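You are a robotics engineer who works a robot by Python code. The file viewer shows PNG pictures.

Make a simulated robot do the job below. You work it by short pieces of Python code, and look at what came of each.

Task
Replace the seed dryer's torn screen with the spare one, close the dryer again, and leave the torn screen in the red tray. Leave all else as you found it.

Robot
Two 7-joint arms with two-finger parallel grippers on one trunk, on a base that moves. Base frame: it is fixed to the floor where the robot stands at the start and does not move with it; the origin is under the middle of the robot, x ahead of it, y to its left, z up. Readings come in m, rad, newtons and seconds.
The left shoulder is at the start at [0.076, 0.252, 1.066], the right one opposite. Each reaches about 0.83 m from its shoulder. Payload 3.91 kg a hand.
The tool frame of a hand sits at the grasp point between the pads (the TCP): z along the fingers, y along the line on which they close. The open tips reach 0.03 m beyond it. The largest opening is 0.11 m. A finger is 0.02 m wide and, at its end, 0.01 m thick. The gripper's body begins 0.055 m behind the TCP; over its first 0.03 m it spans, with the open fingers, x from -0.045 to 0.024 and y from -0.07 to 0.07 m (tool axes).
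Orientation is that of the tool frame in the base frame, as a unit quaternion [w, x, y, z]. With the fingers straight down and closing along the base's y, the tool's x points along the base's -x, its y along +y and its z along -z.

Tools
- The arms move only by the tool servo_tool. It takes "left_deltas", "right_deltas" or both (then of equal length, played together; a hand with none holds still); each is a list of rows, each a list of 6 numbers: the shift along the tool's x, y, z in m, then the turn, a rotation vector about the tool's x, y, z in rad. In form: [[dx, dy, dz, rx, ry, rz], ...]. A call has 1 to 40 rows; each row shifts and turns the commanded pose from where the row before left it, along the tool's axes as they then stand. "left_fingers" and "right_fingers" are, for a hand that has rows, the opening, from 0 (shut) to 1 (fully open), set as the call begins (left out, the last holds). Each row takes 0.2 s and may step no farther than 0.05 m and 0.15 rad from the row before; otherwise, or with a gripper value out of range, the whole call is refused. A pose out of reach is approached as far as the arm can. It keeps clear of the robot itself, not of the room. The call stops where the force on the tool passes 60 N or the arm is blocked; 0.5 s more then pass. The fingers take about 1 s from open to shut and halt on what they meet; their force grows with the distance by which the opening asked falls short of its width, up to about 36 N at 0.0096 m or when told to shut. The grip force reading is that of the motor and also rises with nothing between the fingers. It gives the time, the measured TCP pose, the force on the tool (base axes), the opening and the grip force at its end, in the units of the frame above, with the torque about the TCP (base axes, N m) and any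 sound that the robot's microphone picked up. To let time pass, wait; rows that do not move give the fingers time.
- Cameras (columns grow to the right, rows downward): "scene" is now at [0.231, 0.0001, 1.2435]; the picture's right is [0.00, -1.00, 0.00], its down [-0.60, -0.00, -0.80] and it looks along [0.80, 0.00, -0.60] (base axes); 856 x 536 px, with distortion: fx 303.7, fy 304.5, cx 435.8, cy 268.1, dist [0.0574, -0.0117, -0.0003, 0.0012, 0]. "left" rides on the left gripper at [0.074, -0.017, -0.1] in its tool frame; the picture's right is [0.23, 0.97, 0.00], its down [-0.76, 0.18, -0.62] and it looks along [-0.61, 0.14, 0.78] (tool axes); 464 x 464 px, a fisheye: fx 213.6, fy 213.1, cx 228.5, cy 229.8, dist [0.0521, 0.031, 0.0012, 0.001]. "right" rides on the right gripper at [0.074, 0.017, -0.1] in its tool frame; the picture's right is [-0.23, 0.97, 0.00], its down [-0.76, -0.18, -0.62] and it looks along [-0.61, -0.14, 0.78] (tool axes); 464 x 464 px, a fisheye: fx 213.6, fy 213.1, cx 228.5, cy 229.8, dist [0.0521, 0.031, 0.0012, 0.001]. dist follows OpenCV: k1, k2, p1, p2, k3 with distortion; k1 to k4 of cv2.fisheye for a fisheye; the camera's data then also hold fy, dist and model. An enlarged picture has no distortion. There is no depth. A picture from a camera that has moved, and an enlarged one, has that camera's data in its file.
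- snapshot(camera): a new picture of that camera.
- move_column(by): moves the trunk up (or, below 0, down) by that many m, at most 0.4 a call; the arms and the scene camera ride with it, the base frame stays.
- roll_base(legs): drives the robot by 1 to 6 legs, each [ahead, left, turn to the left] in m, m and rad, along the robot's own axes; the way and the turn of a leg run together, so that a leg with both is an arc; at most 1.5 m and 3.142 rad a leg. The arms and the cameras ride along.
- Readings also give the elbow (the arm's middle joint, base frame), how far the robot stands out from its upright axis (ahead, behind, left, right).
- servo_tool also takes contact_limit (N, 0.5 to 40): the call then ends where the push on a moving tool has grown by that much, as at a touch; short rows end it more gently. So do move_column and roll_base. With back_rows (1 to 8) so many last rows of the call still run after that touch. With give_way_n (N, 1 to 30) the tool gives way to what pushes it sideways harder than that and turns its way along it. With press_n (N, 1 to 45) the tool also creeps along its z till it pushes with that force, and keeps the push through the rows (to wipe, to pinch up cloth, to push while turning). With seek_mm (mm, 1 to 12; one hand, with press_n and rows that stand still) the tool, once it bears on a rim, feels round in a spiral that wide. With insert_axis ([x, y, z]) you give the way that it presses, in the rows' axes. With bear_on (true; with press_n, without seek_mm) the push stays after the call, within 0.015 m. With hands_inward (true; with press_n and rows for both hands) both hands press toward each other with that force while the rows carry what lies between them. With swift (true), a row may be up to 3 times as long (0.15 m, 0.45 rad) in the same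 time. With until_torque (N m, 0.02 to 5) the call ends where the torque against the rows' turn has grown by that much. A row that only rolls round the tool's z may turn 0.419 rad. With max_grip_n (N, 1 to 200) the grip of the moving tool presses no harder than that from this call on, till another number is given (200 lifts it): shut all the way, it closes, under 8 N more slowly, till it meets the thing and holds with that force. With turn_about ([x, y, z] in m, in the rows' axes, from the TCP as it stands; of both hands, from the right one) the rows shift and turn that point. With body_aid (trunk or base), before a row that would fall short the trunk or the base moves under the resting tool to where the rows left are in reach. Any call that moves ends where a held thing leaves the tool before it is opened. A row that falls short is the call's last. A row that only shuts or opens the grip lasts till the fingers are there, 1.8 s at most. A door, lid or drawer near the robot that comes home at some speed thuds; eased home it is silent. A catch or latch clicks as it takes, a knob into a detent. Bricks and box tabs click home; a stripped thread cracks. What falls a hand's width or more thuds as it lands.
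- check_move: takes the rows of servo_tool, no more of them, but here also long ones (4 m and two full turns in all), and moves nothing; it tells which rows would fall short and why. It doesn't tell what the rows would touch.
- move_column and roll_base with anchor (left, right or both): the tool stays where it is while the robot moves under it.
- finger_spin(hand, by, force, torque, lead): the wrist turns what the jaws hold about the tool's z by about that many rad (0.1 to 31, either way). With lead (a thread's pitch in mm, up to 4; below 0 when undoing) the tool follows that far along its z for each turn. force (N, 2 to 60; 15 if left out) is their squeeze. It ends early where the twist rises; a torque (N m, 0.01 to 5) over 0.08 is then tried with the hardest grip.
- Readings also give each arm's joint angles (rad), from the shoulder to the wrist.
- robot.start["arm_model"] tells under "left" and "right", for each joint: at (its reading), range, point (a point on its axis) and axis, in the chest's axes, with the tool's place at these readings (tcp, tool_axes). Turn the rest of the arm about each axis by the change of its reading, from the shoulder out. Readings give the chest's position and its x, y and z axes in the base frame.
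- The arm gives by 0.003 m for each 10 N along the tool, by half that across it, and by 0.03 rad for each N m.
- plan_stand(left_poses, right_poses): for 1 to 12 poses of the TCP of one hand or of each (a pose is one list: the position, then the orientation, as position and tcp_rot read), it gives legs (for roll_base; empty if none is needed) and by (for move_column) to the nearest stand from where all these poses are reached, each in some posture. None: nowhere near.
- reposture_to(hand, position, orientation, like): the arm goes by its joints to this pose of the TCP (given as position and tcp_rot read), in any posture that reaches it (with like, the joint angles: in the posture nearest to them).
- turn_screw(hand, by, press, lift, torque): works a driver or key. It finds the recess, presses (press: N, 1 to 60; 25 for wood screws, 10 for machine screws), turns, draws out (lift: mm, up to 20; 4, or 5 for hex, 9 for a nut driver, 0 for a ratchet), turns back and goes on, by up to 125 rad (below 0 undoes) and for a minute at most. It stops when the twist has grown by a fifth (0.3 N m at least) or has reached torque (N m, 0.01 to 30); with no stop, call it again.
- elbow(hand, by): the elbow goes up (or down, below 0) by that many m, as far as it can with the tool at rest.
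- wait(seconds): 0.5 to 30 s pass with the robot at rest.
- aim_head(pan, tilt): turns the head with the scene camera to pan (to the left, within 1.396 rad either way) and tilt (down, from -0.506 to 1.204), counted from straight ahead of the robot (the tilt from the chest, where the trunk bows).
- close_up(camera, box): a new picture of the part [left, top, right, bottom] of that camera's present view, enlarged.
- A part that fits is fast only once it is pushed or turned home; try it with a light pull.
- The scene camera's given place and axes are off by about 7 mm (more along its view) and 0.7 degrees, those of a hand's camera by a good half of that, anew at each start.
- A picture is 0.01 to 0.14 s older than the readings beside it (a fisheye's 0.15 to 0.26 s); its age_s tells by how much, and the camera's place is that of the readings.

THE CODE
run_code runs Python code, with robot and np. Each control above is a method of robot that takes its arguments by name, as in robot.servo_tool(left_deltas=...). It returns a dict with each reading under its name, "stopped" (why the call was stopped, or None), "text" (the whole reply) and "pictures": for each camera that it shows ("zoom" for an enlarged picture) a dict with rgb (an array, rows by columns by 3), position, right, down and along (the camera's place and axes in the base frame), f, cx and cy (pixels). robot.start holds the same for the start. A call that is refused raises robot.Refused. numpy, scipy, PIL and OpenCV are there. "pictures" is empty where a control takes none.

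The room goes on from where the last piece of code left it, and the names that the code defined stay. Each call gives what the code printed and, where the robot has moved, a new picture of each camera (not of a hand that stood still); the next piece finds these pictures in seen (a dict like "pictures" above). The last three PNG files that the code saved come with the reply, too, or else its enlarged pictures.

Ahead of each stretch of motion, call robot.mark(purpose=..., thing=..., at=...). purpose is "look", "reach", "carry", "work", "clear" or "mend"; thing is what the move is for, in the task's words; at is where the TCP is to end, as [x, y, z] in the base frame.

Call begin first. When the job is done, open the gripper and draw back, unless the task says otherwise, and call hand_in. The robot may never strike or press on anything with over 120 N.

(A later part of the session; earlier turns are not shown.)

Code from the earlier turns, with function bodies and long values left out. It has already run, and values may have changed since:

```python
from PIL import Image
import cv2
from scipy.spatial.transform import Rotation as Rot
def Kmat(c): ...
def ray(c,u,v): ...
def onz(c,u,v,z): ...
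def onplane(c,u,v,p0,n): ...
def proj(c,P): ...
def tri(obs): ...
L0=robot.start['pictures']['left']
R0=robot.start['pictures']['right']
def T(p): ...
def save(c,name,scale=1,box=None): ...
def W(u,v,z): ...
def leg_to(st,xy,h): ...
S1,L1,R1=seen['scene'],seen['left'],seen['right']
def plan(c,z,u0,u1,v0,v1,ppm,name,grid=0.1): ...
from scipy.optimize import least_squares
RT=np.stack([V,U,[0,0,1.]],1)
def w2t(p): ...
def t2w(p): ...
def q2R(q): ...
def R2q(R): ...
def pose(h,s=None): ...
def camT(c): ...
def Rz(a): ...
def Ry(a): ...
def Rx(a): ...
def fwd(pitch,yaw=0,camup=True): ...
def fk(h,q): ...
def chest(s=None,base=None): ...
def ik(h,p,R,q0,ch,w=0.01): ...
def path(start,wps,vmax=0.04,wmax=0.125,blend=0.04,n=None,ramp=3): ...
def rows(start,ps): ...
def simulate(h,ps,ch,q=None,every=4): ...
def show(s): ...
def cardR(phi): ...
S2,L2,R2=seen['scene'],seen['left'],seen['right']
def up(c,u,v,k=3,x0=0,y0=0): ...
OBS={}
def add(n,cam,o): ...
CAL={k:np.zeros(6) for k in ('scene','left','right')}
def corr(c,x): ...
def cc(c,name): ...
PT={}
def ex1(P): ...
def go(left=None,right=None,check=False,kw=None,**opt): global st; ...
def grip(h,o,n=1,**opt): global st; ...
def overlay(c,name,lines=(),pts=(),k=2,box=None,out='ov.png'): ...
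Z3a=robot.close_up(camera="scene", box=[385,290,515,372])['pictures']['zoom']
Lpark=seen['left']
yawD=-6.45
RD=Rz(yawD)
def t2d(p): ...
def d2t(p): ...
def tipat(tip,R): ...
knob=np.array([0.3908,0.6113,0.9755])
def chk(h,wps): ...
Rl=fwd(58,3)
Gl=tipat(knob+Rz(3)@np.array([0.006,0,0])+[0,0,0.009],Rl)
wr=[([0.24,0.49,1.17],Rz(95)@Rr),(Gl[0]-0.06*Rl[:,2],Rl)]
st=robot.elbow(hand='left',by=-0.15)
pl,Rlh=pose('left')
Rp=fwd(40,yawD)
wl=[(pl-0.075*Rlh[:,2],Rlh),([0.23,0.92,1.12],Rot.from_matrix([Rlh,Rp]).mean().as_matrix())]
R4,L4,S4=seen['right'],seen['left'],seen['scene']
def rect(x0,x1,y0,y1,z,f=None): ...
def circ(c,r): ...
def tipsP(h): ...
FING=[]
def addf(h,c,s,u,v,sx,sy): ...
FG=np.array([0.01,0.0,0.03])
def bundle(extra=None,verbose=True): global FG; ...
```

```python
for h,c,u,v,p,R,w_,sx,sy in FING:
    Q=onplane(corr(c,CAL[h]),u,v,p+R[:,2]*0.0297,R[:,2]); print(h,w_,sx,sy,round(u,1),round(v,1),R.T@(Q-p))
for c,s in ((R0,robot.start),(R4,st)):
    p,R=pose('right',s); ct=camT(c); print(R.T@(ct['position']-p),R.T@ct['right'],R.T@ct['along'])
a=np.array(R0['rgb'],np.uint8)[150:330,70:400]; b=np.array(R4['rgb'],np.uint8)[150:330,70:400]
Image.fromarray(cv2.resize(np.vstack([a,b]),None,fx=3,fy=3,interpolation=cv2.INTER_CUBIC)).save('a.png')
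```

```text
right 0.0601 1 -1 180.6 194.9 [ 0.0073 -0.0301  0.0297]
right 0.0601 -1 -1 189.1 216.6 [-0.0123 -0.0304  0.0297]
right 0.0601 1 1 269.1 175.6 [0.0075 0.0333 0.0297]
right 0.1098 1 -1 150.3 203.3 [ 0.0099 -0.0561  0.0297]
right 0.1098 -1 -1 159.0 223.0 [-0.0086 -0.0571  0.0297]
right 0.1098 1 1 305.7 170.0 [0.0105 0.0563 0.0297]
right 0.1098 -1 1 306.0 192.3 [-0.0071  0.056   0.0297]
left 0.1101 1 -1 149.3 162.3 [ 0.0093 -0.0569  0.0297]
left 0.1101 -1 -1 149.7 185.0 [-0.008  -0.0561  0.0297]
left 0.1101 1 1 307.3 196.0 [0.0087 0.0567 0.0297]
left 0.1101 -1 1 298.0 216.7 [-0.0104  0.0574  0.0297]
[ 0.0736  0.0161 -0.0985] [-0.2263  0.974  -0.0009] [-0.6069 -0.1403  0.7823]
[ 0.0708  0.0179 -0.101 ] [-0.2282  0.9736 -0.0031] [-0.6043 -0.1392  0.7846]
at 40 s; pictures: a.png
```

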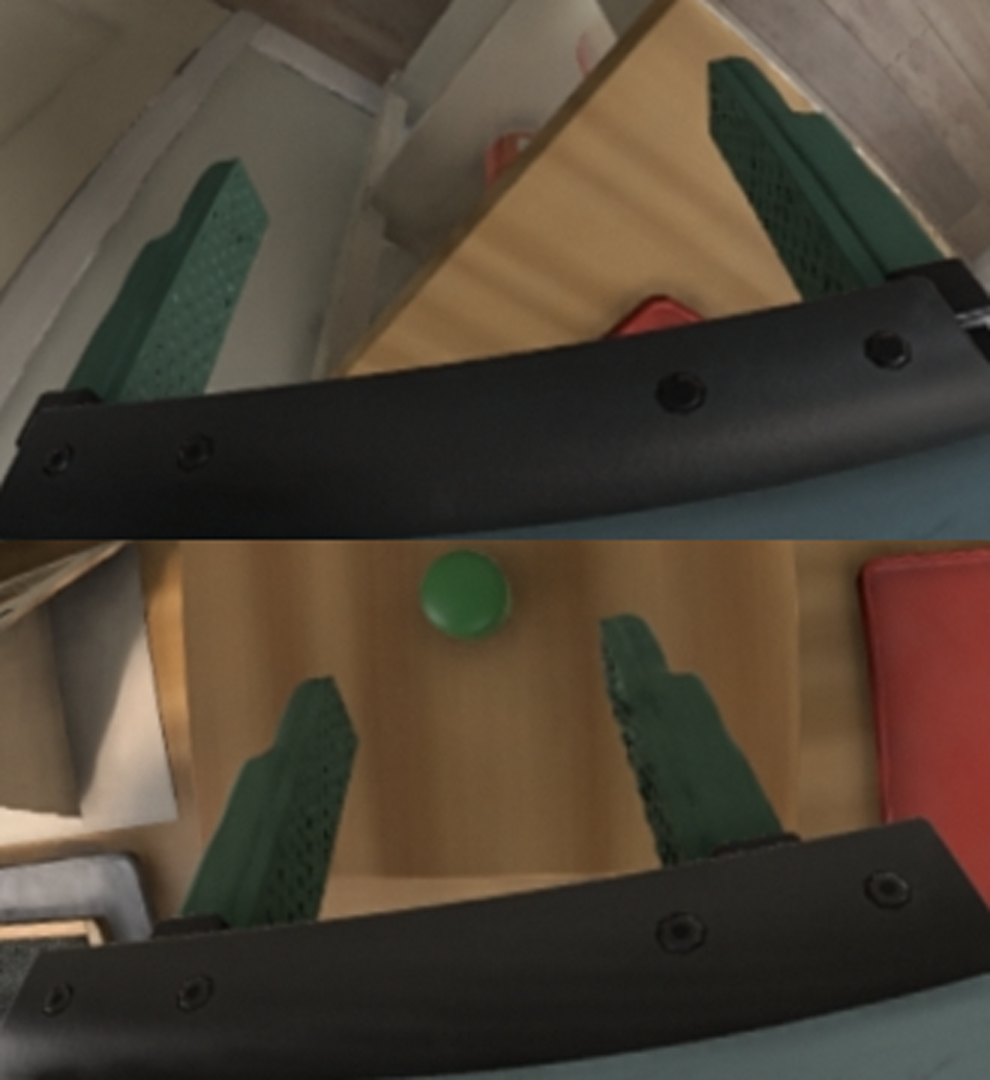

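```python
r=robot.snapshot(camera='right'); print(r.keys()); print(r['text'])
c=r['pictures']['right']; print(camT(c)['position'],camT(R4)['position'])
print(st['pictures'].keys())
for h in ('left','right'):
    for s in (robot.start,st):
        if h in s['pictures']:
            p,R=pose(h,s); ct=camT(s['pictures'][h]); print(h,ct['position'],R.T@(ct['position']-p),R.T@ct['right'],R.T@ct['along'])
p,R=pose('left'); ct=camT(L4); print(R.T@(ct['position']-p))
```

```text
dict_keys(['stopped', 'text', 'taken', 'pictures'])
taken
[0.3586 0.5922 1.1848] [0.3586 0.5922 1.1848]
dict_keys([])
left [-0.2883  0.1977  1.1387] [ 0.0735 -0.0187 -0.0998] [0.2269 0.974  0.0013] [-0.6078  0.1405  0.7815]
right [-0.0101 -0.1621  1.1595] [ 0.0736  0.0161 -0.0985] [-0.2263  0.974  -0.0009] [-0.6069 -0.1403  0.7823]
[ 0.0734 -0.0164 -0.0986]
at 40 s; pictures: none, as the robot has not moved
```

```python
def rel(c,p,z,y):
    z=np.array(z);y=np.array(y);R=np.stack([np.cross(y,z),y,z],1); ct=camT(c); print(R.T@(ct['position']-p),R.T@ct['right'],R.T@ct['along'])
rel(R1,[0.0025,0.6189,1.2301],[0.0008,-0.0018,-1],[-0.0123,0.9999,-0.0018])
rel(R2,[0.162,0.4283,1.2296],[-0.0018,-0.0008,-1],[0.0011,1,-0.0008])
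rel(L1,[0.0768,1.1019,1.2076],[-0.0018,-0.0008,-1],[-0.0124,0.9999,-0.0008])
rel(L2,[0.241,0.9101,1.2097],[0.0008,-0.0018,-1],[-0.0016,1,-0.0018])
rel(Lpark,[0.365,1.05,1.0731],[0.4828,0.2593,-0.8365],[0.8663,-0.0016,0.4995])
cp,cR=chest()
for h in ('left','right'):
    a,B,P=fk(h,st[h+'_joint angles']); print(cR@a+cp-pose(h)[0], (cR@B)[:,2]-pose(h)[1][:,2])
print(R4['position'],st['right_position'],st['right_tcp_rot'])
```

```text
[ 0.0723  0.0163 -0.1002] [-0.2282  0.9736 -0.0012] [-0.6052 -0.141   0.7835]
[ 0.0747  0.0163 -0.1003] [-0.2264  0.9741  0.0009] [-0.6074 -0.1419  0.7816]
[ 0.0727 -0.0191 -0.1008] [0.2288 0.9735 0.0022] [-0.6097  0.1416  0.7799]
[ 0.0724 -0.019  -0.0991] [ 0.2275  0.9737 -0.001 ] [-0.6057  0.1424  0.7829]
[ 0.0736 -0.0173 -0.1005] [0.2281 0.9736 0.0011] [-0.6077  0.1414  0.7815]
[-0.0002  0.0008 -0.0003] [-0.0013  0.0024 -0.0007]
[-0.0018 -0.0005 -0.0007] [ 0.0022 -0.0039  0.0012]
[1.1537 0.0249 1.1848] [1.1616, 0.0431, 1.0618] [0.102, 0.889, -0.368, 0.253]
at 40 s; pictures: none, as the robot has not moved
```

```python
def mount(h):
    s=1 if h=='left' else -1
    r=np.array([0.2275*s,0.9738,0]); r/=np.linalg.norm(r); a=np.array([-0.6072,0.1418*s,0.7818]); a-=r*(a@r); a/=np.linalg.norm(a)
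    return np.array([0.0736,-0.0172*s,-0.1]),np.stack([r,np.cross(a,r),a],1)
EST={}
def fuse(h,target=None,wt=2.0):
    c=camT(robot.snapshot(camera=h)['pictures'][h]); mp,mR=mount(h)
    R1_=Rot.from_matrix(np.stack([c['right'],c['down'],c['along']],1)@mR.T).as_matrix()
    L=[pose(h),(c['position']-R1_@mp,R1_)]; w_=[1,1]
    if target is not None and np.linalg.norm((L[0][0]+L[1][0])/2-target[0])<0.003: L.append((np.array(target[0],float),target[1])); w_.append(wt)
    EST[h]=(np.average([l[0] for l in L],axis=0,weights=w_),Rot.from_matrix([l[1] for l in L]).mean(w_).as_matrix())
def withpose(c,h,pR):
    mp,mR=mount(h); p,R=pR; d=dict(c); d['position']=t2w(p+R@mp); d['right'],d['down'],d['along']=(RT@R@mR).T; return d
def hpic(h,n=4):
    cs=[robot.snapshot(camera=h)['pictures'][h] for _ in range(n)]
    d=withpose(cs[0],h,EST[h]); d['rgb']=np.mean([np.array(c['rgb'],float) for c in cs],0).round().astype(np.uint8); d['tcp']=EST[h]; return d
def go(left=None,right=None,check=False,kw=None,**opt):
    global st
    kw=kw or {}; a={}; P={}; Wp={h:w for h,w in (('left',left),('right',right)) if w is not None}
    for h,w in Wp.items(): P[h]=path(EST[h],w,**kw)
    N=max(len(v) for v in P.values())
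    for h,w in Wp.items():
        if len(P[h])<N: P[h]=path(EST[h],w,**{**kw,'n':N})
        a[h+'_deltas']=rows(EST[h],P[h])
    if check:
        print(N,'rows:',robot.check_move(**a)['text']); return P
    st=robot.servo_tool(**a,**opt); show(st)
    for h,w in Wp.items():
        far=np.linalg.norm(np.array(w[-1][0])-EST[h][0])>0.2
        fuse(h,None if st['stopped'] else w[-1],1.5 if far else 3.0); print('est',h,EST[h][0],'off target',EST[h][0]-w[-1][0],np.degrees(Rot.from_matrix(EST[h][1]@w[-1][1].T).as_rotvec()))
fuse('left',wl[-1],1.0); fuse('right',wr[-1],1.0); print(EST['right'][0])
R4=hpic('right'); L4=hpic('left')
FING=[(h,camT(withpose(robot.start['pictures'][h],h,(p,R))),u,v,p,R,w_,sx,sy) for h,c,u,v,p,R,w_,sx,sy in FING]
for n,(u,v) in dict(lidBL=(82,169),lidBR=(866,91),knob=(459,432)).items(): OBS[n].pop(); add(n,'right',up(R4,u,v,4,110,60))
bundle(ex1)
```

```text
[0.3492 0.6095 1.0612]
scene [ 0.0014  0.0025 -0.0023 -0.0033  0.005  -0.0043]
left [-0.0004  0.0046  0.0012 -0.0124 -0.0004  0.0039]
right [ 0.0002  0.001  -0.0009 -0.0038  0.0072  0.0045]
FG [0.0093 0.0015 0.0293] [0.8 0.9 0.8 1.2 0.8 1.  1.2 0.5 2.3 0.7 1.6]
cTL [0.1833 0.8544 1.0848] [0.8 1.  0.2 1.5]
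cTR [0.1838 0.4354 1.0852] [0.9 0.6 0.4 0.9 0.2]
cBL [0.0337 0.8548 0.8257] [0.4 0.6 0.3 0.4 2.  1.1 0.9]
cBR [0.0344 0.4349 0.8254] [0.3 0.6 0.4 0.  0.3]
cdot [0.0668 0.5108 0.8821] [0.3 0.4 0.6 0.5 0.7]
knob [0.3918 0.6126 1.0003] [0.5 0.2 1.3 1.7 0.3]
lidBR [0.4713 0.4945 0.977 ] [0.3 0.5 0.4 1.6 1.3 4.4]
lidBL [0.4947 0.7083 0.9775] [1.3 0.8 1.1 2.2]
lidFR [0.288  0.5152 0.9775] [0.9 0.3 2.7 0.5 0.2]
lidFL [0.3116 0.728  0.9776] [0.5 0.7 0.6 0.4]
spFL [0.125  1.1021 0.8371] [0.5 0.5 0.1 1.4 0.4 0.7]
spFR [0.1257 0.9179 0.837 ] [0.5 0.3 0.5 0.4]
spTL [0.1072 1.0228 0.8397] [0.8 0.7 0.7 0.7]
spTR [0.1081 0.9952 0.8378] [0.8 1.2 0.7 0.1]
plateR [0.2248 0.4355 0.8235] [0.4 0.8]
hTR [0.2938 0.6027 0.951 ] [1.4 0.9]
hBR [0.2927 0.6026 0.934 ] [1.3 0.9]
t0TR [0.3195 0.6061 0.8661] [0.9 0.6]
t0TL [0.3246 0.6334 0.8631] [1.2 0.8]
t0BR [0.318  0.6059 0.853 ] [0.2 0.2]
bFRb [0.2915 0.5171 0.8226] [0.3 0.2]
bFRt [0.2921 0.5176 0.8331] [0.3 0.2]
at 40 s; pictures: none, as the robot has not moved
```

```python
zt=0.8225
knob=np.array([0.3917,0.6124,0.9775])
OD=np.array([0.3915,0.612,0])
Gl=tipat(knob+Rz(3)@np.array([0.005,0,0])+[0,0,0.009],Rl)
robot.mark(purpose="reach", thing="seed dryer's lid", at=list(t2w(Gl[0])))
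go(right=[Gl],kw=dict(vmax=0.02))
R5=hpic('right')
overlay(R5,'right',[rect(-0.0925,0.0925,-0.1075,0.1075,0.9775),circ(knob+[0,0,0.022],0.013)],tipsP('right'),3,(60,30,410,320),'a.png')
grip('right',0.0); fuse('right',Gl); lid_home=EST['right']; print(lid_home[0])
R6=hpic('right')
overlay(R6,'right',[rect(-0.0925,0.0925,-0.1075,0.1075,0.9775),circ(knob+[0,0,0.022],0.013)],tipsP('right'),3,(60,30,410,320),'b.png')
```

```text
t 41.0 stopped: None base [-0.2593  0.6512] 0.15
left [0.2302 0.9198 1.1218] z [ 0.6866  0.1625 -0.7086] y [ 0.5643 -0.7337  0.3786] F [ 0.9 -0.2  0.1] Tq [ 0.01 -0.01 -0.03] w 0.0683 gf 0.1 
    q [1.255, 0.89, -0.937, 2.199, -2.484, 1.721, 1.775] elb [-0.0376  1.1486  1.1528]
right [0.3803 0.6124 1.0135] z [ 0.5327  0.0215 -0.846 ] y [ 0.0494 -0.9988  0.0057] F [-0.3  1.3  0.5] Tq [-0.02 -0.02 -0.02] w 0.0601 gf 0.1 
    q [1.698, 0.173, -1.707, 1.161, 1.07, -1.115, -2.046] elb [0.0893 0.3718 1.2222]
  >> right joints allow a turn about the tool's z of: [5.76, -1.047]
est right [0.3803 0.6118 1.0123] off target [-0.0005 -0.      0.0004] [-0.1118 -0.088  -0.0598]
t 41.7 stopped: None base [-0.2593  0.6512] 0.15
left [0.2319 0.9189 1.1207] z [ 0.6866  0.1625 -0.7086] y [ 0.5643 -0.7337  0.3786] F [ 0.1 -0.1  0.7] Tq [-0.02  0.02  0.01] w 0.0683 gf 0.0 
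    q [1.253, 0.89, -0.937, 2.199, -2.484, 1.721, 1.775] elb [-0.0376  1.1486  1.1528]
right [0.3802 0.6125 1.0134] z [ 0.5327  0.0215 -0.846 ] y [ 0.0494 -0.9988  0.0057] F [-0.2 -0.2  0. ] Tq [-0.01 -0.    0.01] w 0.0255 gf 36.0 
    q [1.698, 0.173, -1.707, 1.162, 1.07, -1.115, -2.044] elb [0.0893 0.3718 1.2222]
  >> right joints allow a turn about the tool's z of: [5.76, -1.047]
[0.3802 0.6118 1.0124]
at 42 s; pictures: scene, right, a.png, b.png
```

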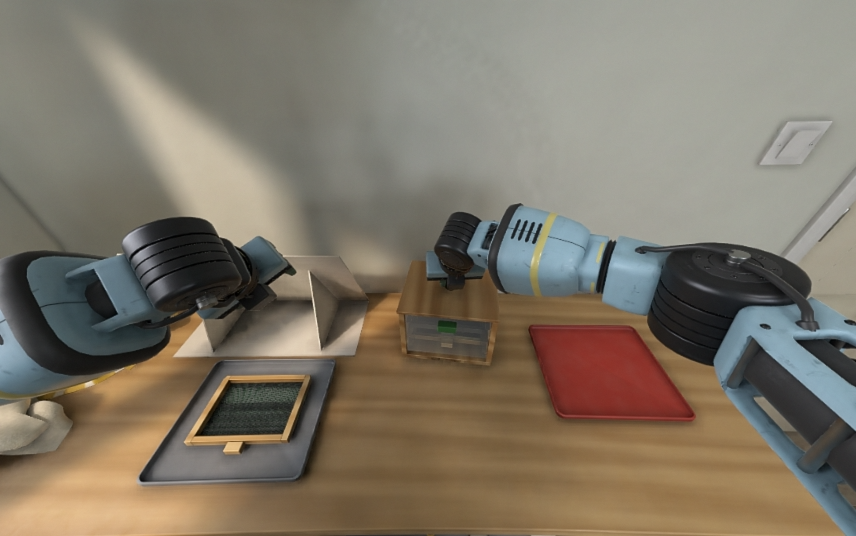

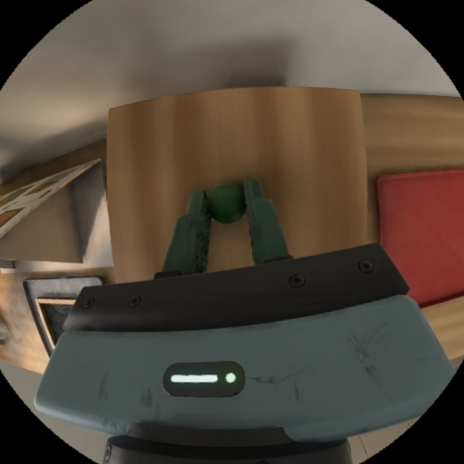

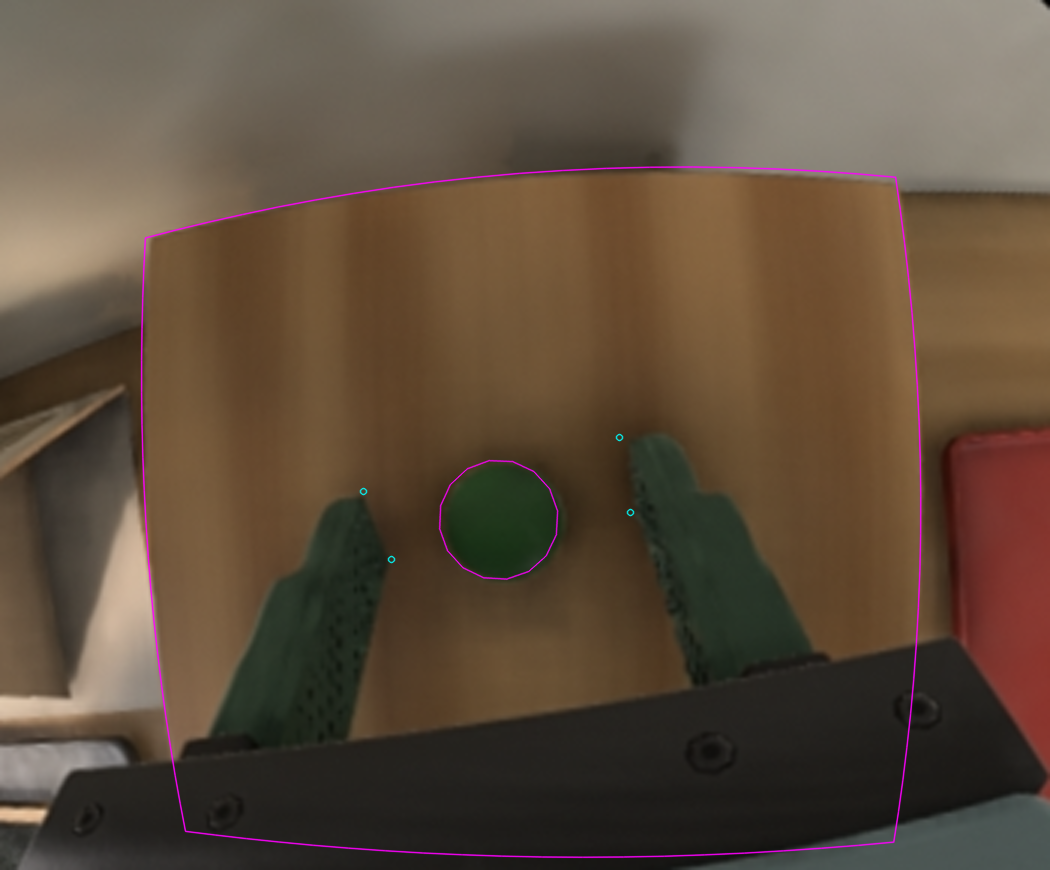

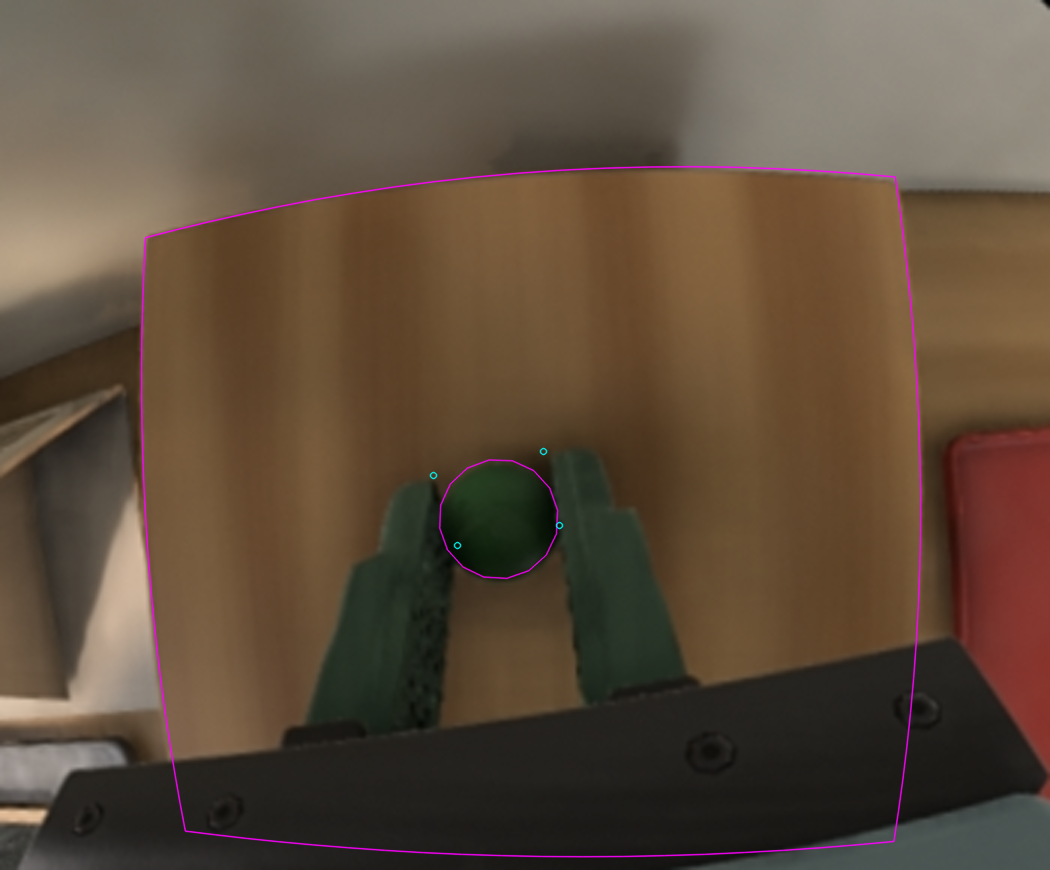

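```python
lidP=np.array([0.071,0.118,zt+0.008])
robot.mark(purpose="carry", thing="seed dryer's lid", at=list(t2w(lidP+[-0.011,0,0.04])))
go(right=[(lid_home[0]+[0,0,0.03],lid_home[1])],kw=dict(vmax=0.01),contact_limit=15)
R7=hpic('right')
Z=robot.close_up(camera="scene", box=[385,280,515,372])['pictures']['zoom']
```

```text
t 43.5 stopped: None base [-0.2593  0.6512] 0.15
left [0.232  0.9189 1.1207] z [ 0.6866  0.1625 -0.7086] y [ 0.5643 -0.7337  0.3786] F [0.3 0.4 0.8] Tq [ 0.01  0.02 -0.01] w 0.0683 gf 0.0 
    q [1.255, 0.89, -0.937, 2.201, -2.482, 1.721, 1.775] elb [-0.0368  1.1436  1.1498]
right [0.3815 0.6118 1.0423] z [ 0.5338  0.0231 -0.8453] y [ 0.0521 -0.9986  0.0057] F [ 0.8 -0.  -2.8] Tq [-0.03  0.04  0.05] w 0.0255 gf 36.2 
    q [1.754, 0.182, -1.703, 1.182, 1.119, -1.147, -2.058] elb [0.0907 0.3712 1.2388]
  >> right joints allow a turn about the tool's z of: [5.76, -0.873]
est right [0.3807 0.6115 1.0423] off target [ 0.0005 -0.0003 -0.0001] [-0.0845 -0.0357  0.0121]
at 44 s; pictures: scene, right, 083_zoom.png
```

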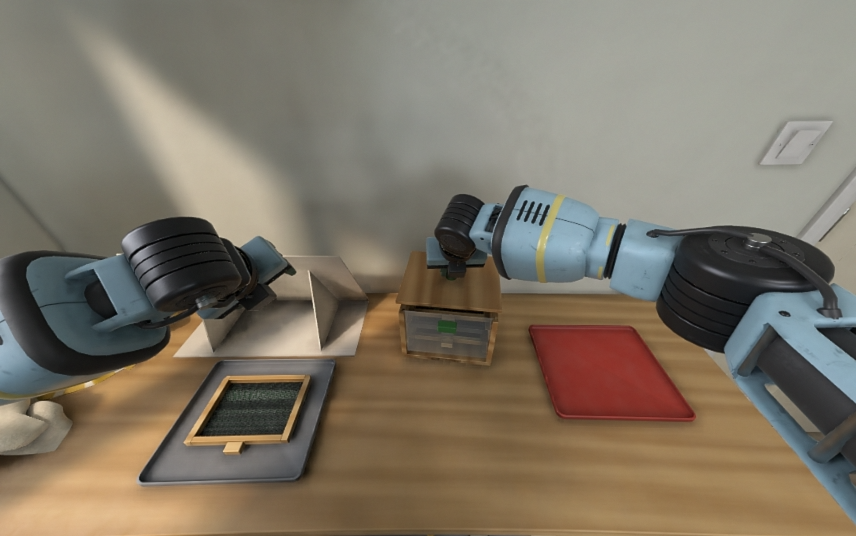

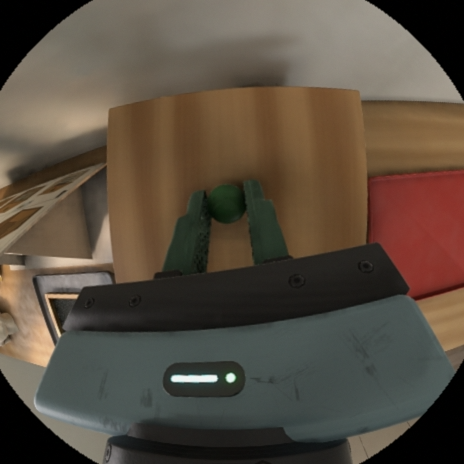

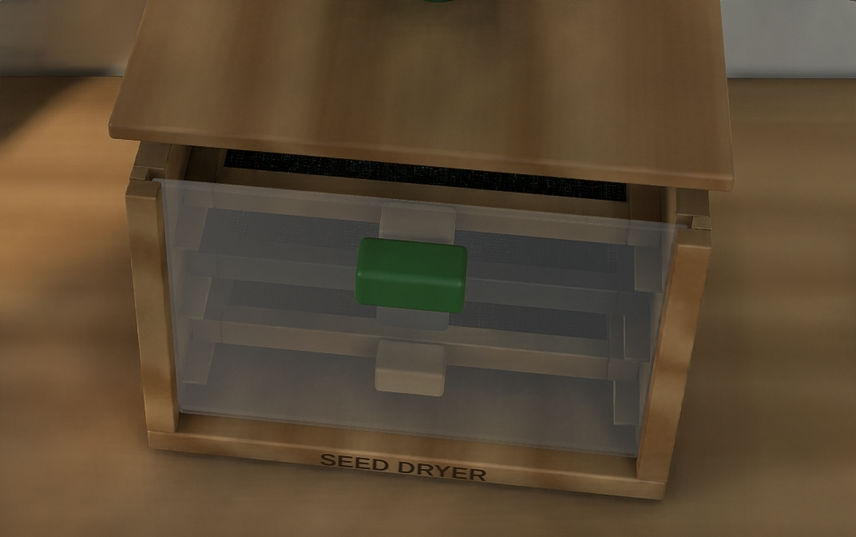

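```python
Z4=Z
Rlp=Rz(-yawD)@lid_home[1]
def lidpose(top): return (np.array(top)+Rz(-yawD)@(lid_home[0]-knob),Rlp)
wr=[(lid_home[0]+[-0.05,-0.2,0.045],Rz(3)@lid_home[1]),lidpose([0.071,0.118,zt+0.08]),lidpose([0.071,0.118,zt+0.035])]
Gp=tipat(d2t([-0.087,0,0.938]),Rp)
wl=[(Gp[0]-0.045*RD[:,0]+[0,0,0.025],Rp)]
P=go(left=wl,right=wr,check=True)
for (a,_),(b,_) in zip(P['left'],P['right']): print(np.round(a,3),np.round(b,3))
```

```text
19 rows: every row is in reach
[0.231 0.914 1.118] [0.377 0.599 1.043]
[0.231 0.903 1.113] [0.371 0.573 1.045]
[0.231 0.886 1.105] [0.361 0.535 1.048]
[0.232 0.869 1.097] [0.352 0.497 1.051]
[0.232 0.852 1.089] [0.342 0.459 1.054]
[0.233 0.834 1.08 ] [0.33  0.423 1.054]
[0.233 0.817 1.072] [0.31  0.391 1.048]
[0.233 0.8   1.064] [0.285 0.363 1.038]
[0.234 0.783 1.056] [0.26  0.335 1.026]
[0.234 0.766 1.048] [0.234 0.307 1.015]
[0.235 0.749 1.039] [0.209 0.279 1.004]
[0.235 0.732 1.031] [0.183 0.251 0.992]
[0.235 0.715 1.023] [0.158 0.224 0.981]
[0.236 0.698 1.015] [0.132 0.196 0.97 ]
[0.236 0.681 1.007] [0.107 0.168 0.958]
[0.237 0.664 0.999] [0.082 0.141 0.947]
[0.237 0.646 0.99 ] [0.065 0.122 0.926]
[0.237 0.635 0.985] [0.06  0.116 0.906]
[0.237 0.629 0.982] [0.06  0.116 0.892]
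at 44 s; pictures: scene
```

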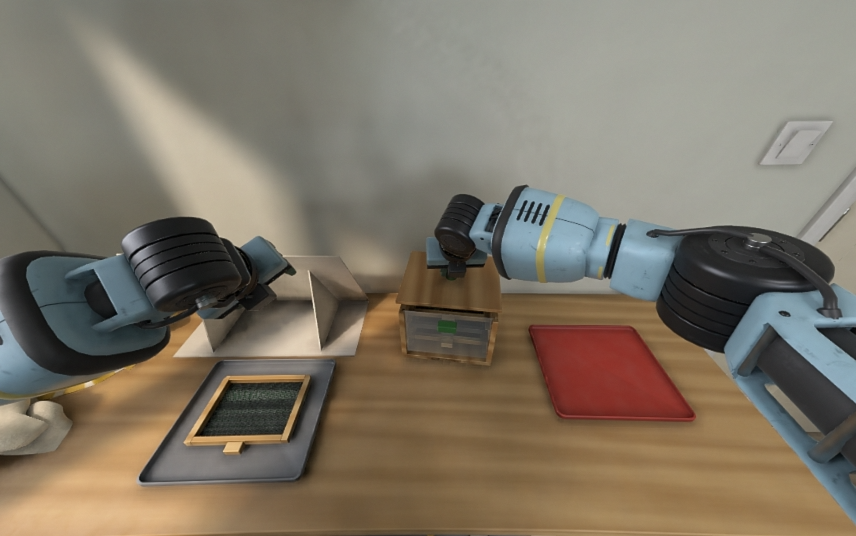

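```python
go(left=wl,right=wr)
L8=hpic('left'); R8=hpic('right')
overlay(L8,'left',[rect(-0.089,0.089,-0.104,0.104,0.970),rect(-0.097,-0.080,-0.02,0.02,0.951)],tipsP('left'),3,(40,0,440,290),'a.png')
Z=robot.close_up(camera="scene", box=[580,370,856,536])['pictures']['zoom']; save(Z,'b.png')
```

```text
t 47.9 stopped: None base [-0.2593  0.6512] 0.15
left [0.2401 0.6295 0.9825] z [ 0.7635 -0.0857 -0.6401] y [-0.1081 -0.9941  0.0041] F [ 0.7 -0.2  0.9] Tq [-0.01 -0.01  0.  ] w 0.0683 gf 0.1 
    q [1.435, 0.237, -1.646, 1.791, -2.794, 1.443, 1.567] elb [0.0679 0.9505 1.1382]
right [0.0606 0.1164 0.8898] z [ 0.5254  0.0881 -0.8463] y [ 0.1629 -0.9866 -0.0016] F [ 0.2 -0.1 -3.3] Tq [-0.02  0.06  0.03] w 0.0255 gf 36.1 
    q [1.552, 1.761, -2.04, 1.943, 1.204, -0.372, -2.946] elb [-0.2837  0.0661  1.2421]
  >> left joints allow a turn about the tool's z of: [3.316, -1.571]
  >> right joints allow a turn about the tool's z of: [6.109, 0.0]
est left [0.2388 0.6289 0.9825] off target [ 0.0013 -0.0005  0.0002] [-0.1453 -0.1212  0.0926]
est right [0.0598 0.1158 0.8915] off target [ 0.0002 -0.0003 -0.0009] [ 0.1481 -0.0541 -0.0088]
at 48 s; pictures: scene, right, left, a.png, b.png
```

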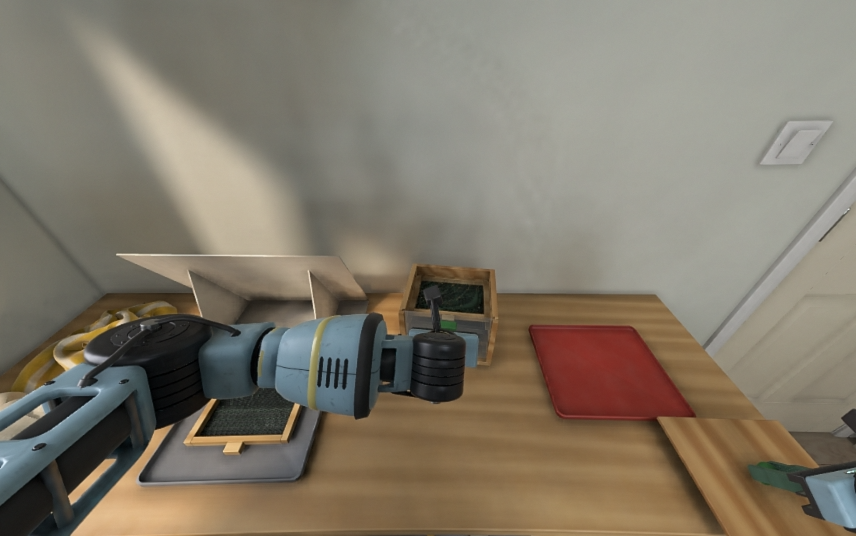

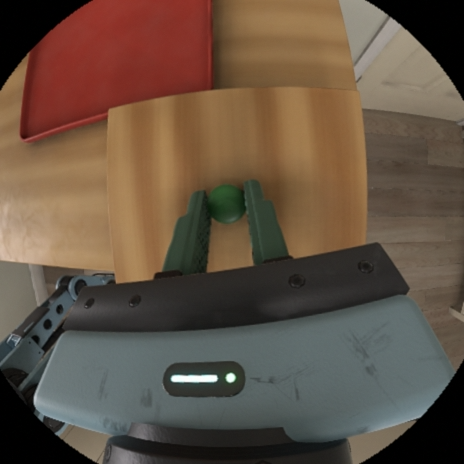

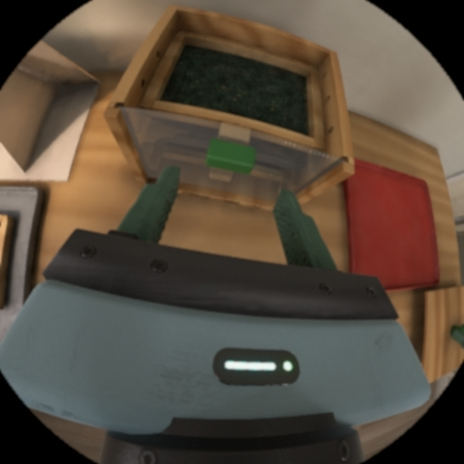

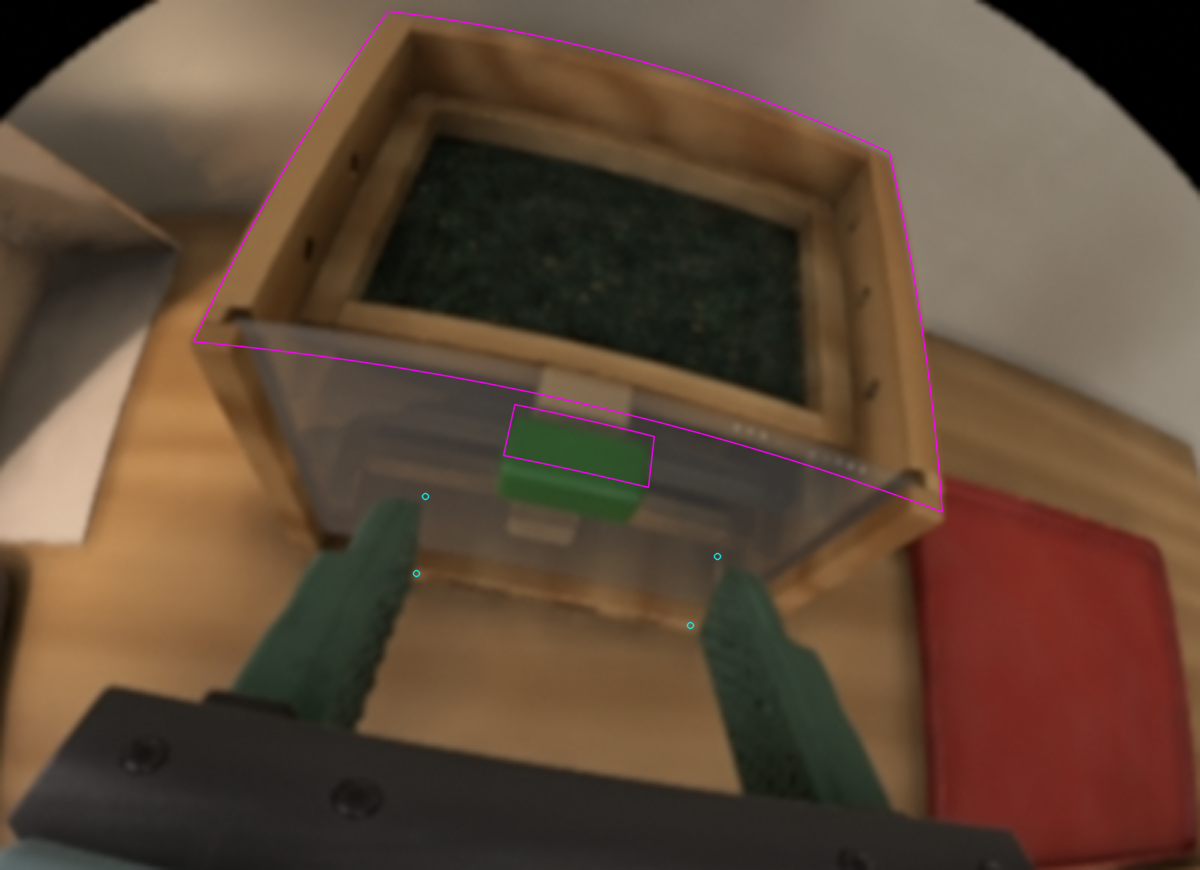

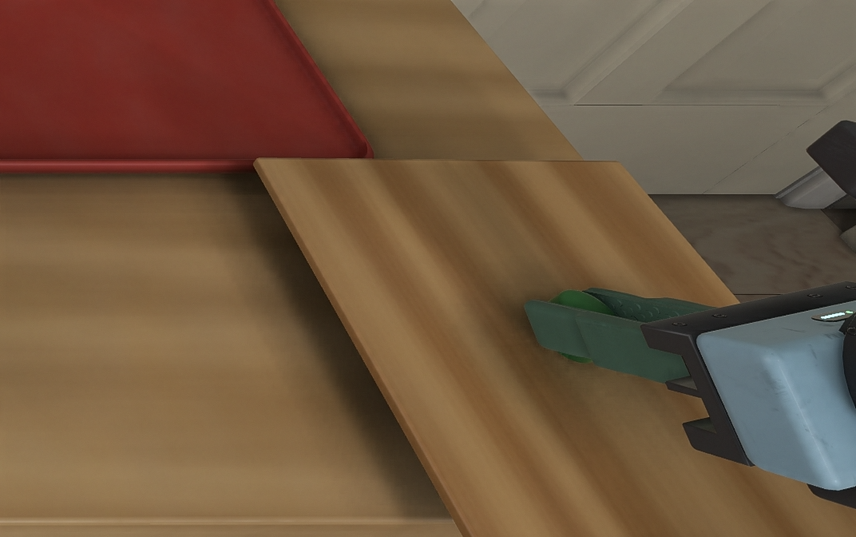

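```python
c=cc(Z,'scene')
print('lid back edge',onz(c,254,158,zt+0.035),onz(c,618,162,zt+0.035),'tray front',onz(c,150,172,zt+0.002),onz(c,150,163,zt+0.012),'table edge',onz(c,200,522,zt))
chk('right',[lidpose([0.071,0.118,zt+0.02]),lidpose([0.071,0.118,zt+0.005])])
Z8=robot.close_up(camera="scene", box=[385,255,515,340])['pictures']['zoom']
```

```text
lid back edge [0.1637 0.2281 0.8575] [0.1619 0.0151 0.8575] tray front [0.172  0.273  0.8245] [0.1725 0.2765 0.8345] table edge [0.0031 0.3289 0.8225]
every row is in reach
at 48 s; pictures: scene, 101_zoom.png
```

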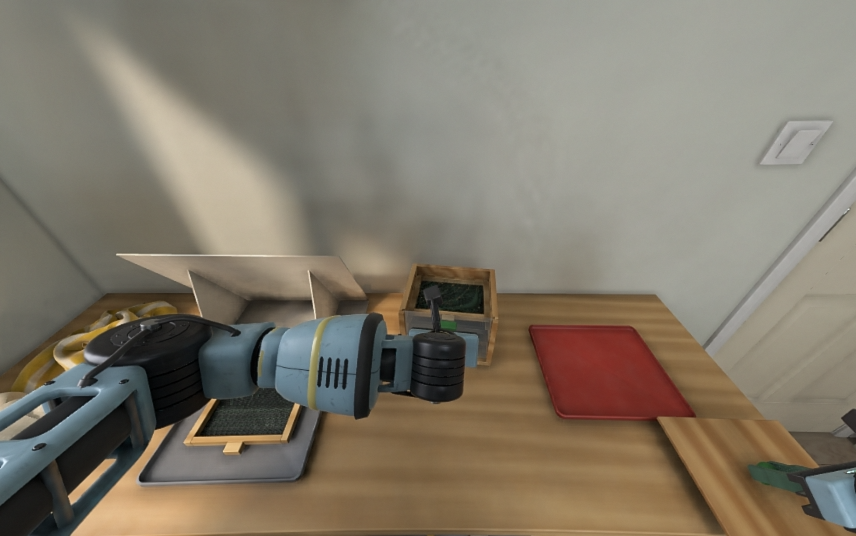

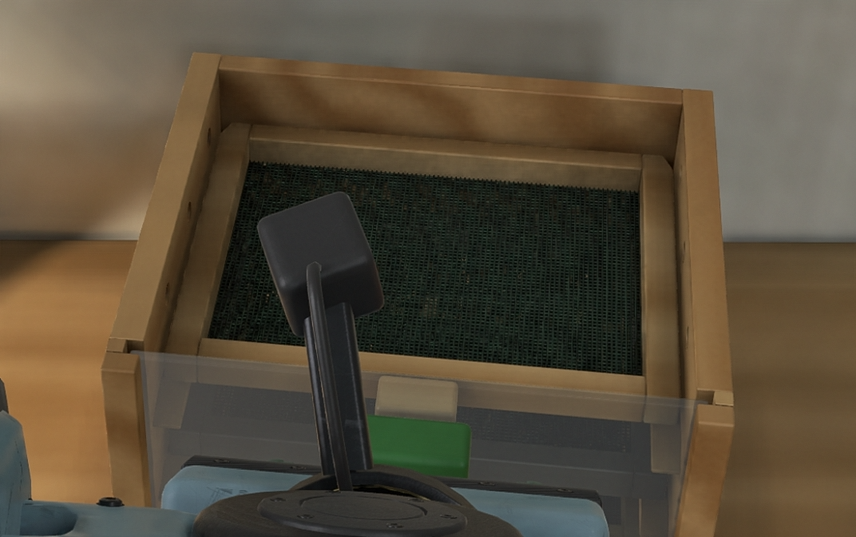

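```python
go(right=[lidpose([0.074,0.118,zt+0.006])],kw=dict(vmax=0.002,ramp=1),contact_limit=3)
print(EST['right'][0][2]-(lid_home[0][2]-knob[2])-zt)
```

```text
t 51.1 stopped: stopped in row 14 (right hand): the force on the tool changed by as much as was asked; the commanded pose now lies on the row's line, as far along as the tool got base [-0.2593  0.6512] 0.15
left [0.2402 0.6296 0.9824] z [ 0.7628 -0.0892 -0.6404] y [-0.1117 -0.9937  0.0054] F [-0.1  0.1 -0.6] Tq [-0.01  0.01  0.02] w 0.0683 gf 0.1 
    q [1.435, 0.237, -1.646, 1.792, -2.794, 1.443, 1.567] elb [0.0679 0.9505 1.1382]
right [0.0618 0.1155 0.8709] z [ 0.5266  0.0827 -0.8461] y [ 0.163  -0.9866  0.005 ] F [ 0.8 -0.5 -3. ] Tq [ 0.01  0.04 -0.03] w 0.0255 gf 36.0 
    q [1.534, 1.705, -2.087, 1.902, 1.098, -0.314, -2.836] elb [-0.2657  0.0675  1.2359]
  >> right joints allow a turn about the tool's z of: [5.934, -0.175]
  >> stopped in row 14 (right hand): the force on the tool changed by as much as was asked; the commanded pose now lies on the row's line, as far along as the tool got
est right [0.062  0.1152 0.8702] off target [-0.0006 -0.001   0.0068] [-0.1529 -0.1319  0.0046]
0.01283682341691994
at 51 s; pictures: scene, right
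```

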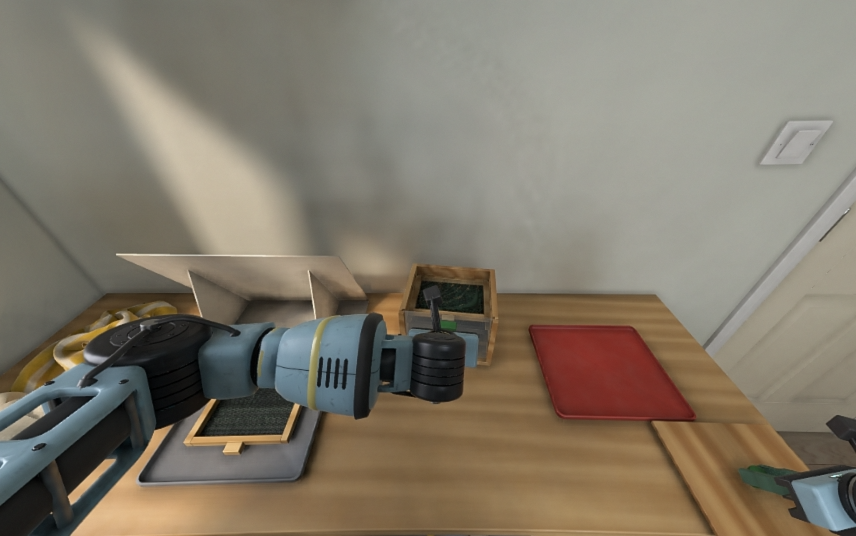

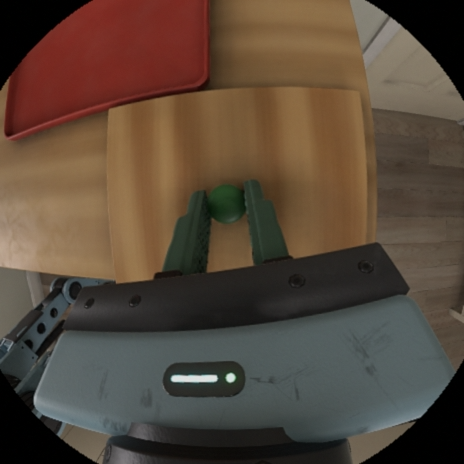

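```python
lid_park=EST['right']; R9=hpic('right')
robot.mark(purpose="clear", thing="seed dryer's lid", at=list(t2w(lid_park[0]+[0,0,0.07])))
grip('right',0.5); R10=hpic('right')
Image.fromarray(cv2.resize(np.hstack([R6['rgb'][60:300,90:390],R9['rgb'][60:300,90:390],R10['rgb'][60:300,90:390]]),None,fx=1.6,fy=1.6,interpolation=cv2.INTER_CUBIC)).save('a.png')
for n,a,b in [('wBL',(192,53),(388,16)),('wBR',(713,91),(889,153)),('wFL',(101,369),(192,339)),('wFR',(735,425),(943,511)),('s2iFL',(208,338),(358,300)),('s2iFR',(645,376),(822,409)),('s2iBL',(251,139),(432,111)),('s2iBR',(642,169),(815,212)),('gL',(126,341),(231,311)),('gR',(714,392),(922,474))]:
    add(n,'scene',(Z8,*a)); add(n,'left',up(L8,*b,3,40,0))
add('hTR','left',up(L8,648,492,3,40,0)); add('hTL','left',up(L8,502,460,3,40,0)); add('hTL','scene',(Z3a,347,238))
for (u,v),sx,sy in [((420,502),1,-1),((729,567),1,1),((701,633),-1,1)]:
    FING.append(('left',camT(L8),*up(L8,u,v,3,40,0)[1:],*L8['tcp'],0.0683,sx,sy))
def ex2(P): return ex1(P)+[(P[k][2]-P['wFR'][2])/0.001 for k in ('wFL','wBL','wBR')]+[(P[k][2]-P['s2iFR'][2])/0.001 for k in ('s2iFL','s2iBL','s2iBR')]
bundle(ex2,False)
for k in ('lidFL','lidFR','lidBL','lidBR','wFL','wFR','wBL','wBR','gL','gR','s2iFL','s2iFR','s2iBL','s2iBR','hTL','hTR','hBR','t0TR','t0TL','t0BR','bFRb','bFRt'): print(k,t2d(PT[k]))
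c=cc(Z8,'scene')
for n,u,v in [('grooveL back out',126,341),('grooveL front out',124,352),('grooveL front in',137,354),('pane L',131,351),('pane R',707,402),('grooveR back in',698,391),('grooveR front in',699,404),('grooveR front out',714,405),('inBL',220,69),('inBR',682,102)]: print(n,t2d(onz(c,u,v,PT['wFR'][2])))
```

```text
t 51.9 stopped: None base [-0.2593  0.6512] 0.15
left [0.2402 0.6297 0.9825] z [ 0.7632 -0.0885 -0.6401] y [-0.1101 -0.9939  0.0061] F [ 0.4 -0.3 -0.6] Tq [-0.    0.01 -0.01] w 0.0683 gf 0.0 
    q [1.435, 0.237, -1.646, 1.791, -2.794, 1.443, 1.567] elb [0.0679 0.9505 1.1382]
right [0.0627 0.1178 0.8697] z [ 0.5266  0.0827 -0.8461] y [ 0.163  -0.9866  0.005 ] F [ 0.6 -0.   0.4] Tq [0.02 0.01 0.  ] w 0.055 gf 0.0 
    q [1.536, 1.705, -2.089, 1.904, 1.091, -0.316, -2.827] elb [-0.2657  0.0675  1.2359]
  >> right joints allow a turn about the tool's z of: [5.934, -0.175]
scene [ 0.0014  0.0035 -0.002  -0.0036  0.0048 -0.0045]
left [-0.0006  0.0043  0.0025 -0.0099 -0.0001  0.0043]
right [ 0.0002  0.0007  0.     -0.0027  0.0073  0.004 ]
FG [0.0094 0.0015 0.0301] [0.8 0.7 0.6 1.4 0.7 0.9 1.4 0.3 2.6 0.9 1.2 0.7 1.  0.6]
lidFL [-0.0928  0.1064  0.9762]
lidFR [-0.0922 -0.1079  0.9761]
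lidBL [0.0921 0.1075 0.9761]
lidBR [ 0.0927 -0.1079  0.9756]
wFL [-0.0868  0.1051  0.9675]
wFR [-0.087  -0.1057  0.9674]
wBL [0.0912 0.1045 0.9672]
wBR [ 0.092  -0.1056  0.9674]
gL [-0.0762  0.0981  0.9684]
gR [-0.0755 -0.0992  0.9672]
s2iFL [-0.0429  0.0761  0.941 ]
s2iFR [-0.0425 -0.0799  0.9411]
s2iBL [0.0694 0.0789 0.941 ]
s2iBR [ 0.0692 -0.0812  0.9413]
hTL [-0.0958  0.0199  0.9469]
hTR [-0.0973 -0.0202  0.9499]
hBR [-0.0973 -0.0204  0.9326]
t0TR [-0.0712 -0.0139  0.8647]
t0TL [-0.0691  0.0138  0.8616]
t0BR [-0.0726 -0.0143  0.8516]
bFRb [-0.0889 -0.1055  0.8212]
bFRt [-0.0884 -0.105   0.8317]
grooveL back out [-0.0738  0.0987  0.9674]
grooveL front out [-0.079   0.0984  0.9674]
grooveL front in [-0.0794  0.0938  0.9674]
pane L [-0.0783  0.0961  0.9674]
pane R [-0.0789 -0.0969  0.9674]
grooveR back in [-0.0743 -0.0941  0.9674]
grooveR front in [-0.0801 -0.0943  0.9674]
grooveR front out [-0.08   -0.0992  0.9674]
inBL [0.082  0.0917 0.9674]
inBR [ 0.0826 -0.0933  0.9674]
at 52 s; pictures: scene, right, a.png
```

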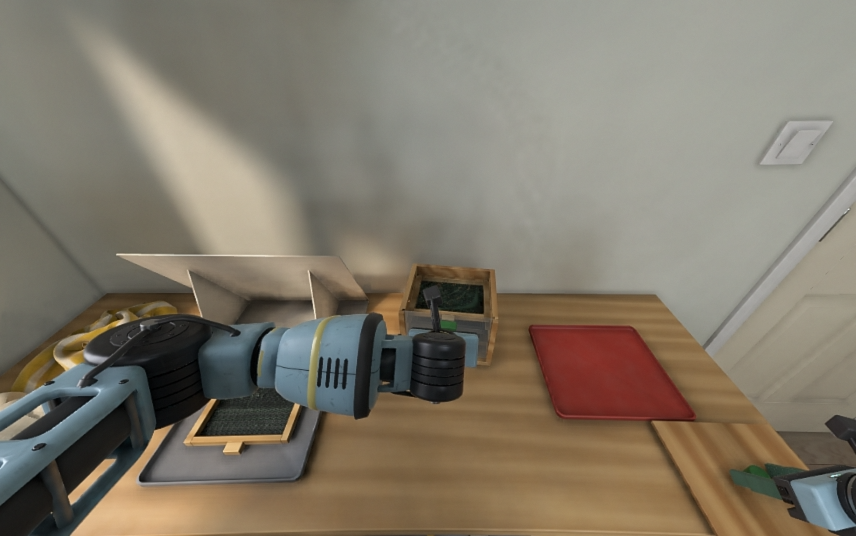

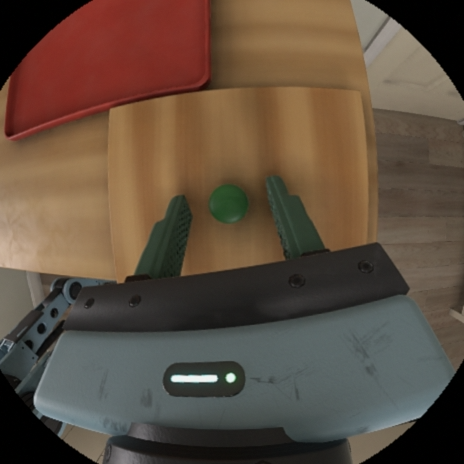

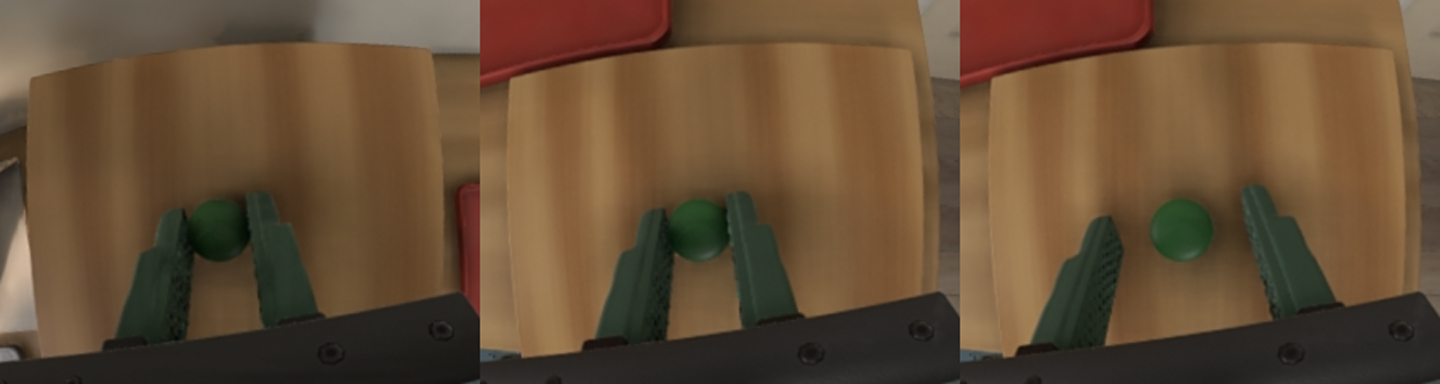

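```python
fuse('right',lid_park); lid_park_open=EST['right']; print(lid_park_open[0])
Gp=tipat(d2t([-0.088,0.0,0.9355]),Rp)
wl=[(Gp[0]-0.02*Rp[:,2],Rp),Gp]
wr=[(lid_park_open[0]+[-0.005,0.0,0.05],lid_park_open[1]),([0.10,0.25,0.95],fwd(48,3))]
P=go(left=wl,right=wr,check=True,kw=dict(vmax=0.025,blend=0.015))
if 'every' in robot.check_move(right_deltas=rows(EST['right'],P['right']))['text']:
    robot.mark(purpose="reach", thing="seed dryer's front pane", at=list(t2w(Gp[0])))
    go(left=wl,right=wr,kw=dict(vmax=0.025,blend=0.015))
    L11=hpic('left')
    BOX=[rect(-0.087,0.0916,-0.1055,0.105,0.9674)]
    overlay(L11,'left',BOX+[rect(-0.097,-0.080,-0.0205,0.020,0.949)],tipsP('left'),3,(40,0,440,290),'a.png')
```

```text
[0.0625 0.1162 0.87  ]
10 rows: every row is in reach
t 54.4 stopped: None base [-0.2593  0.6512] 0.15
left [0.2816 0.6253 0.9535] z [ 0.7628 -0.0892 -0.6404] y [-0.1117 -0.9937  0.0054] F [-0.4 -0.6  0.2] Tq [-0.    0.01  0.  ] w 0.0683 gf 0.1 
    q [1.405, 0.197, -1.649, 1.593, -2.812, 1.295, 1.522] elb [0.0686 0.937  1.1267]
right [0.0988 0.2475 0.9497] z [ 0.6645  0.039  -0.7462] y [ 0.0531 -0.9986 -0.005 ] F [ 0.2 -0.2  0. ] Tq [ 0.02 -0.01  0.02] w 0.055 gf 0.0 
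    q [1.721, 1.627, -2.128, 2.327, 0.384, -0.712, -1.925] elb [-0.24    0.0643  1.2291]
  >> left joints allow a turn about the tool's z of: [5.236, -1.571]
  >> right joints allow a turn about the tool's z of: [4.887, -1.047]
est left [0.2813 0.6246 0.9544] off target [ 0.0001  0.0001 -0.0003] [-0.1239 -0.0827  0.0523]
est right [0.0997 0.2491 0.9497] off target [-0.0003 -0.0009 -0.0003] [0.1189 0.1253 0.0144]
at 54 s; pictures: scene, right, left, a.png
```

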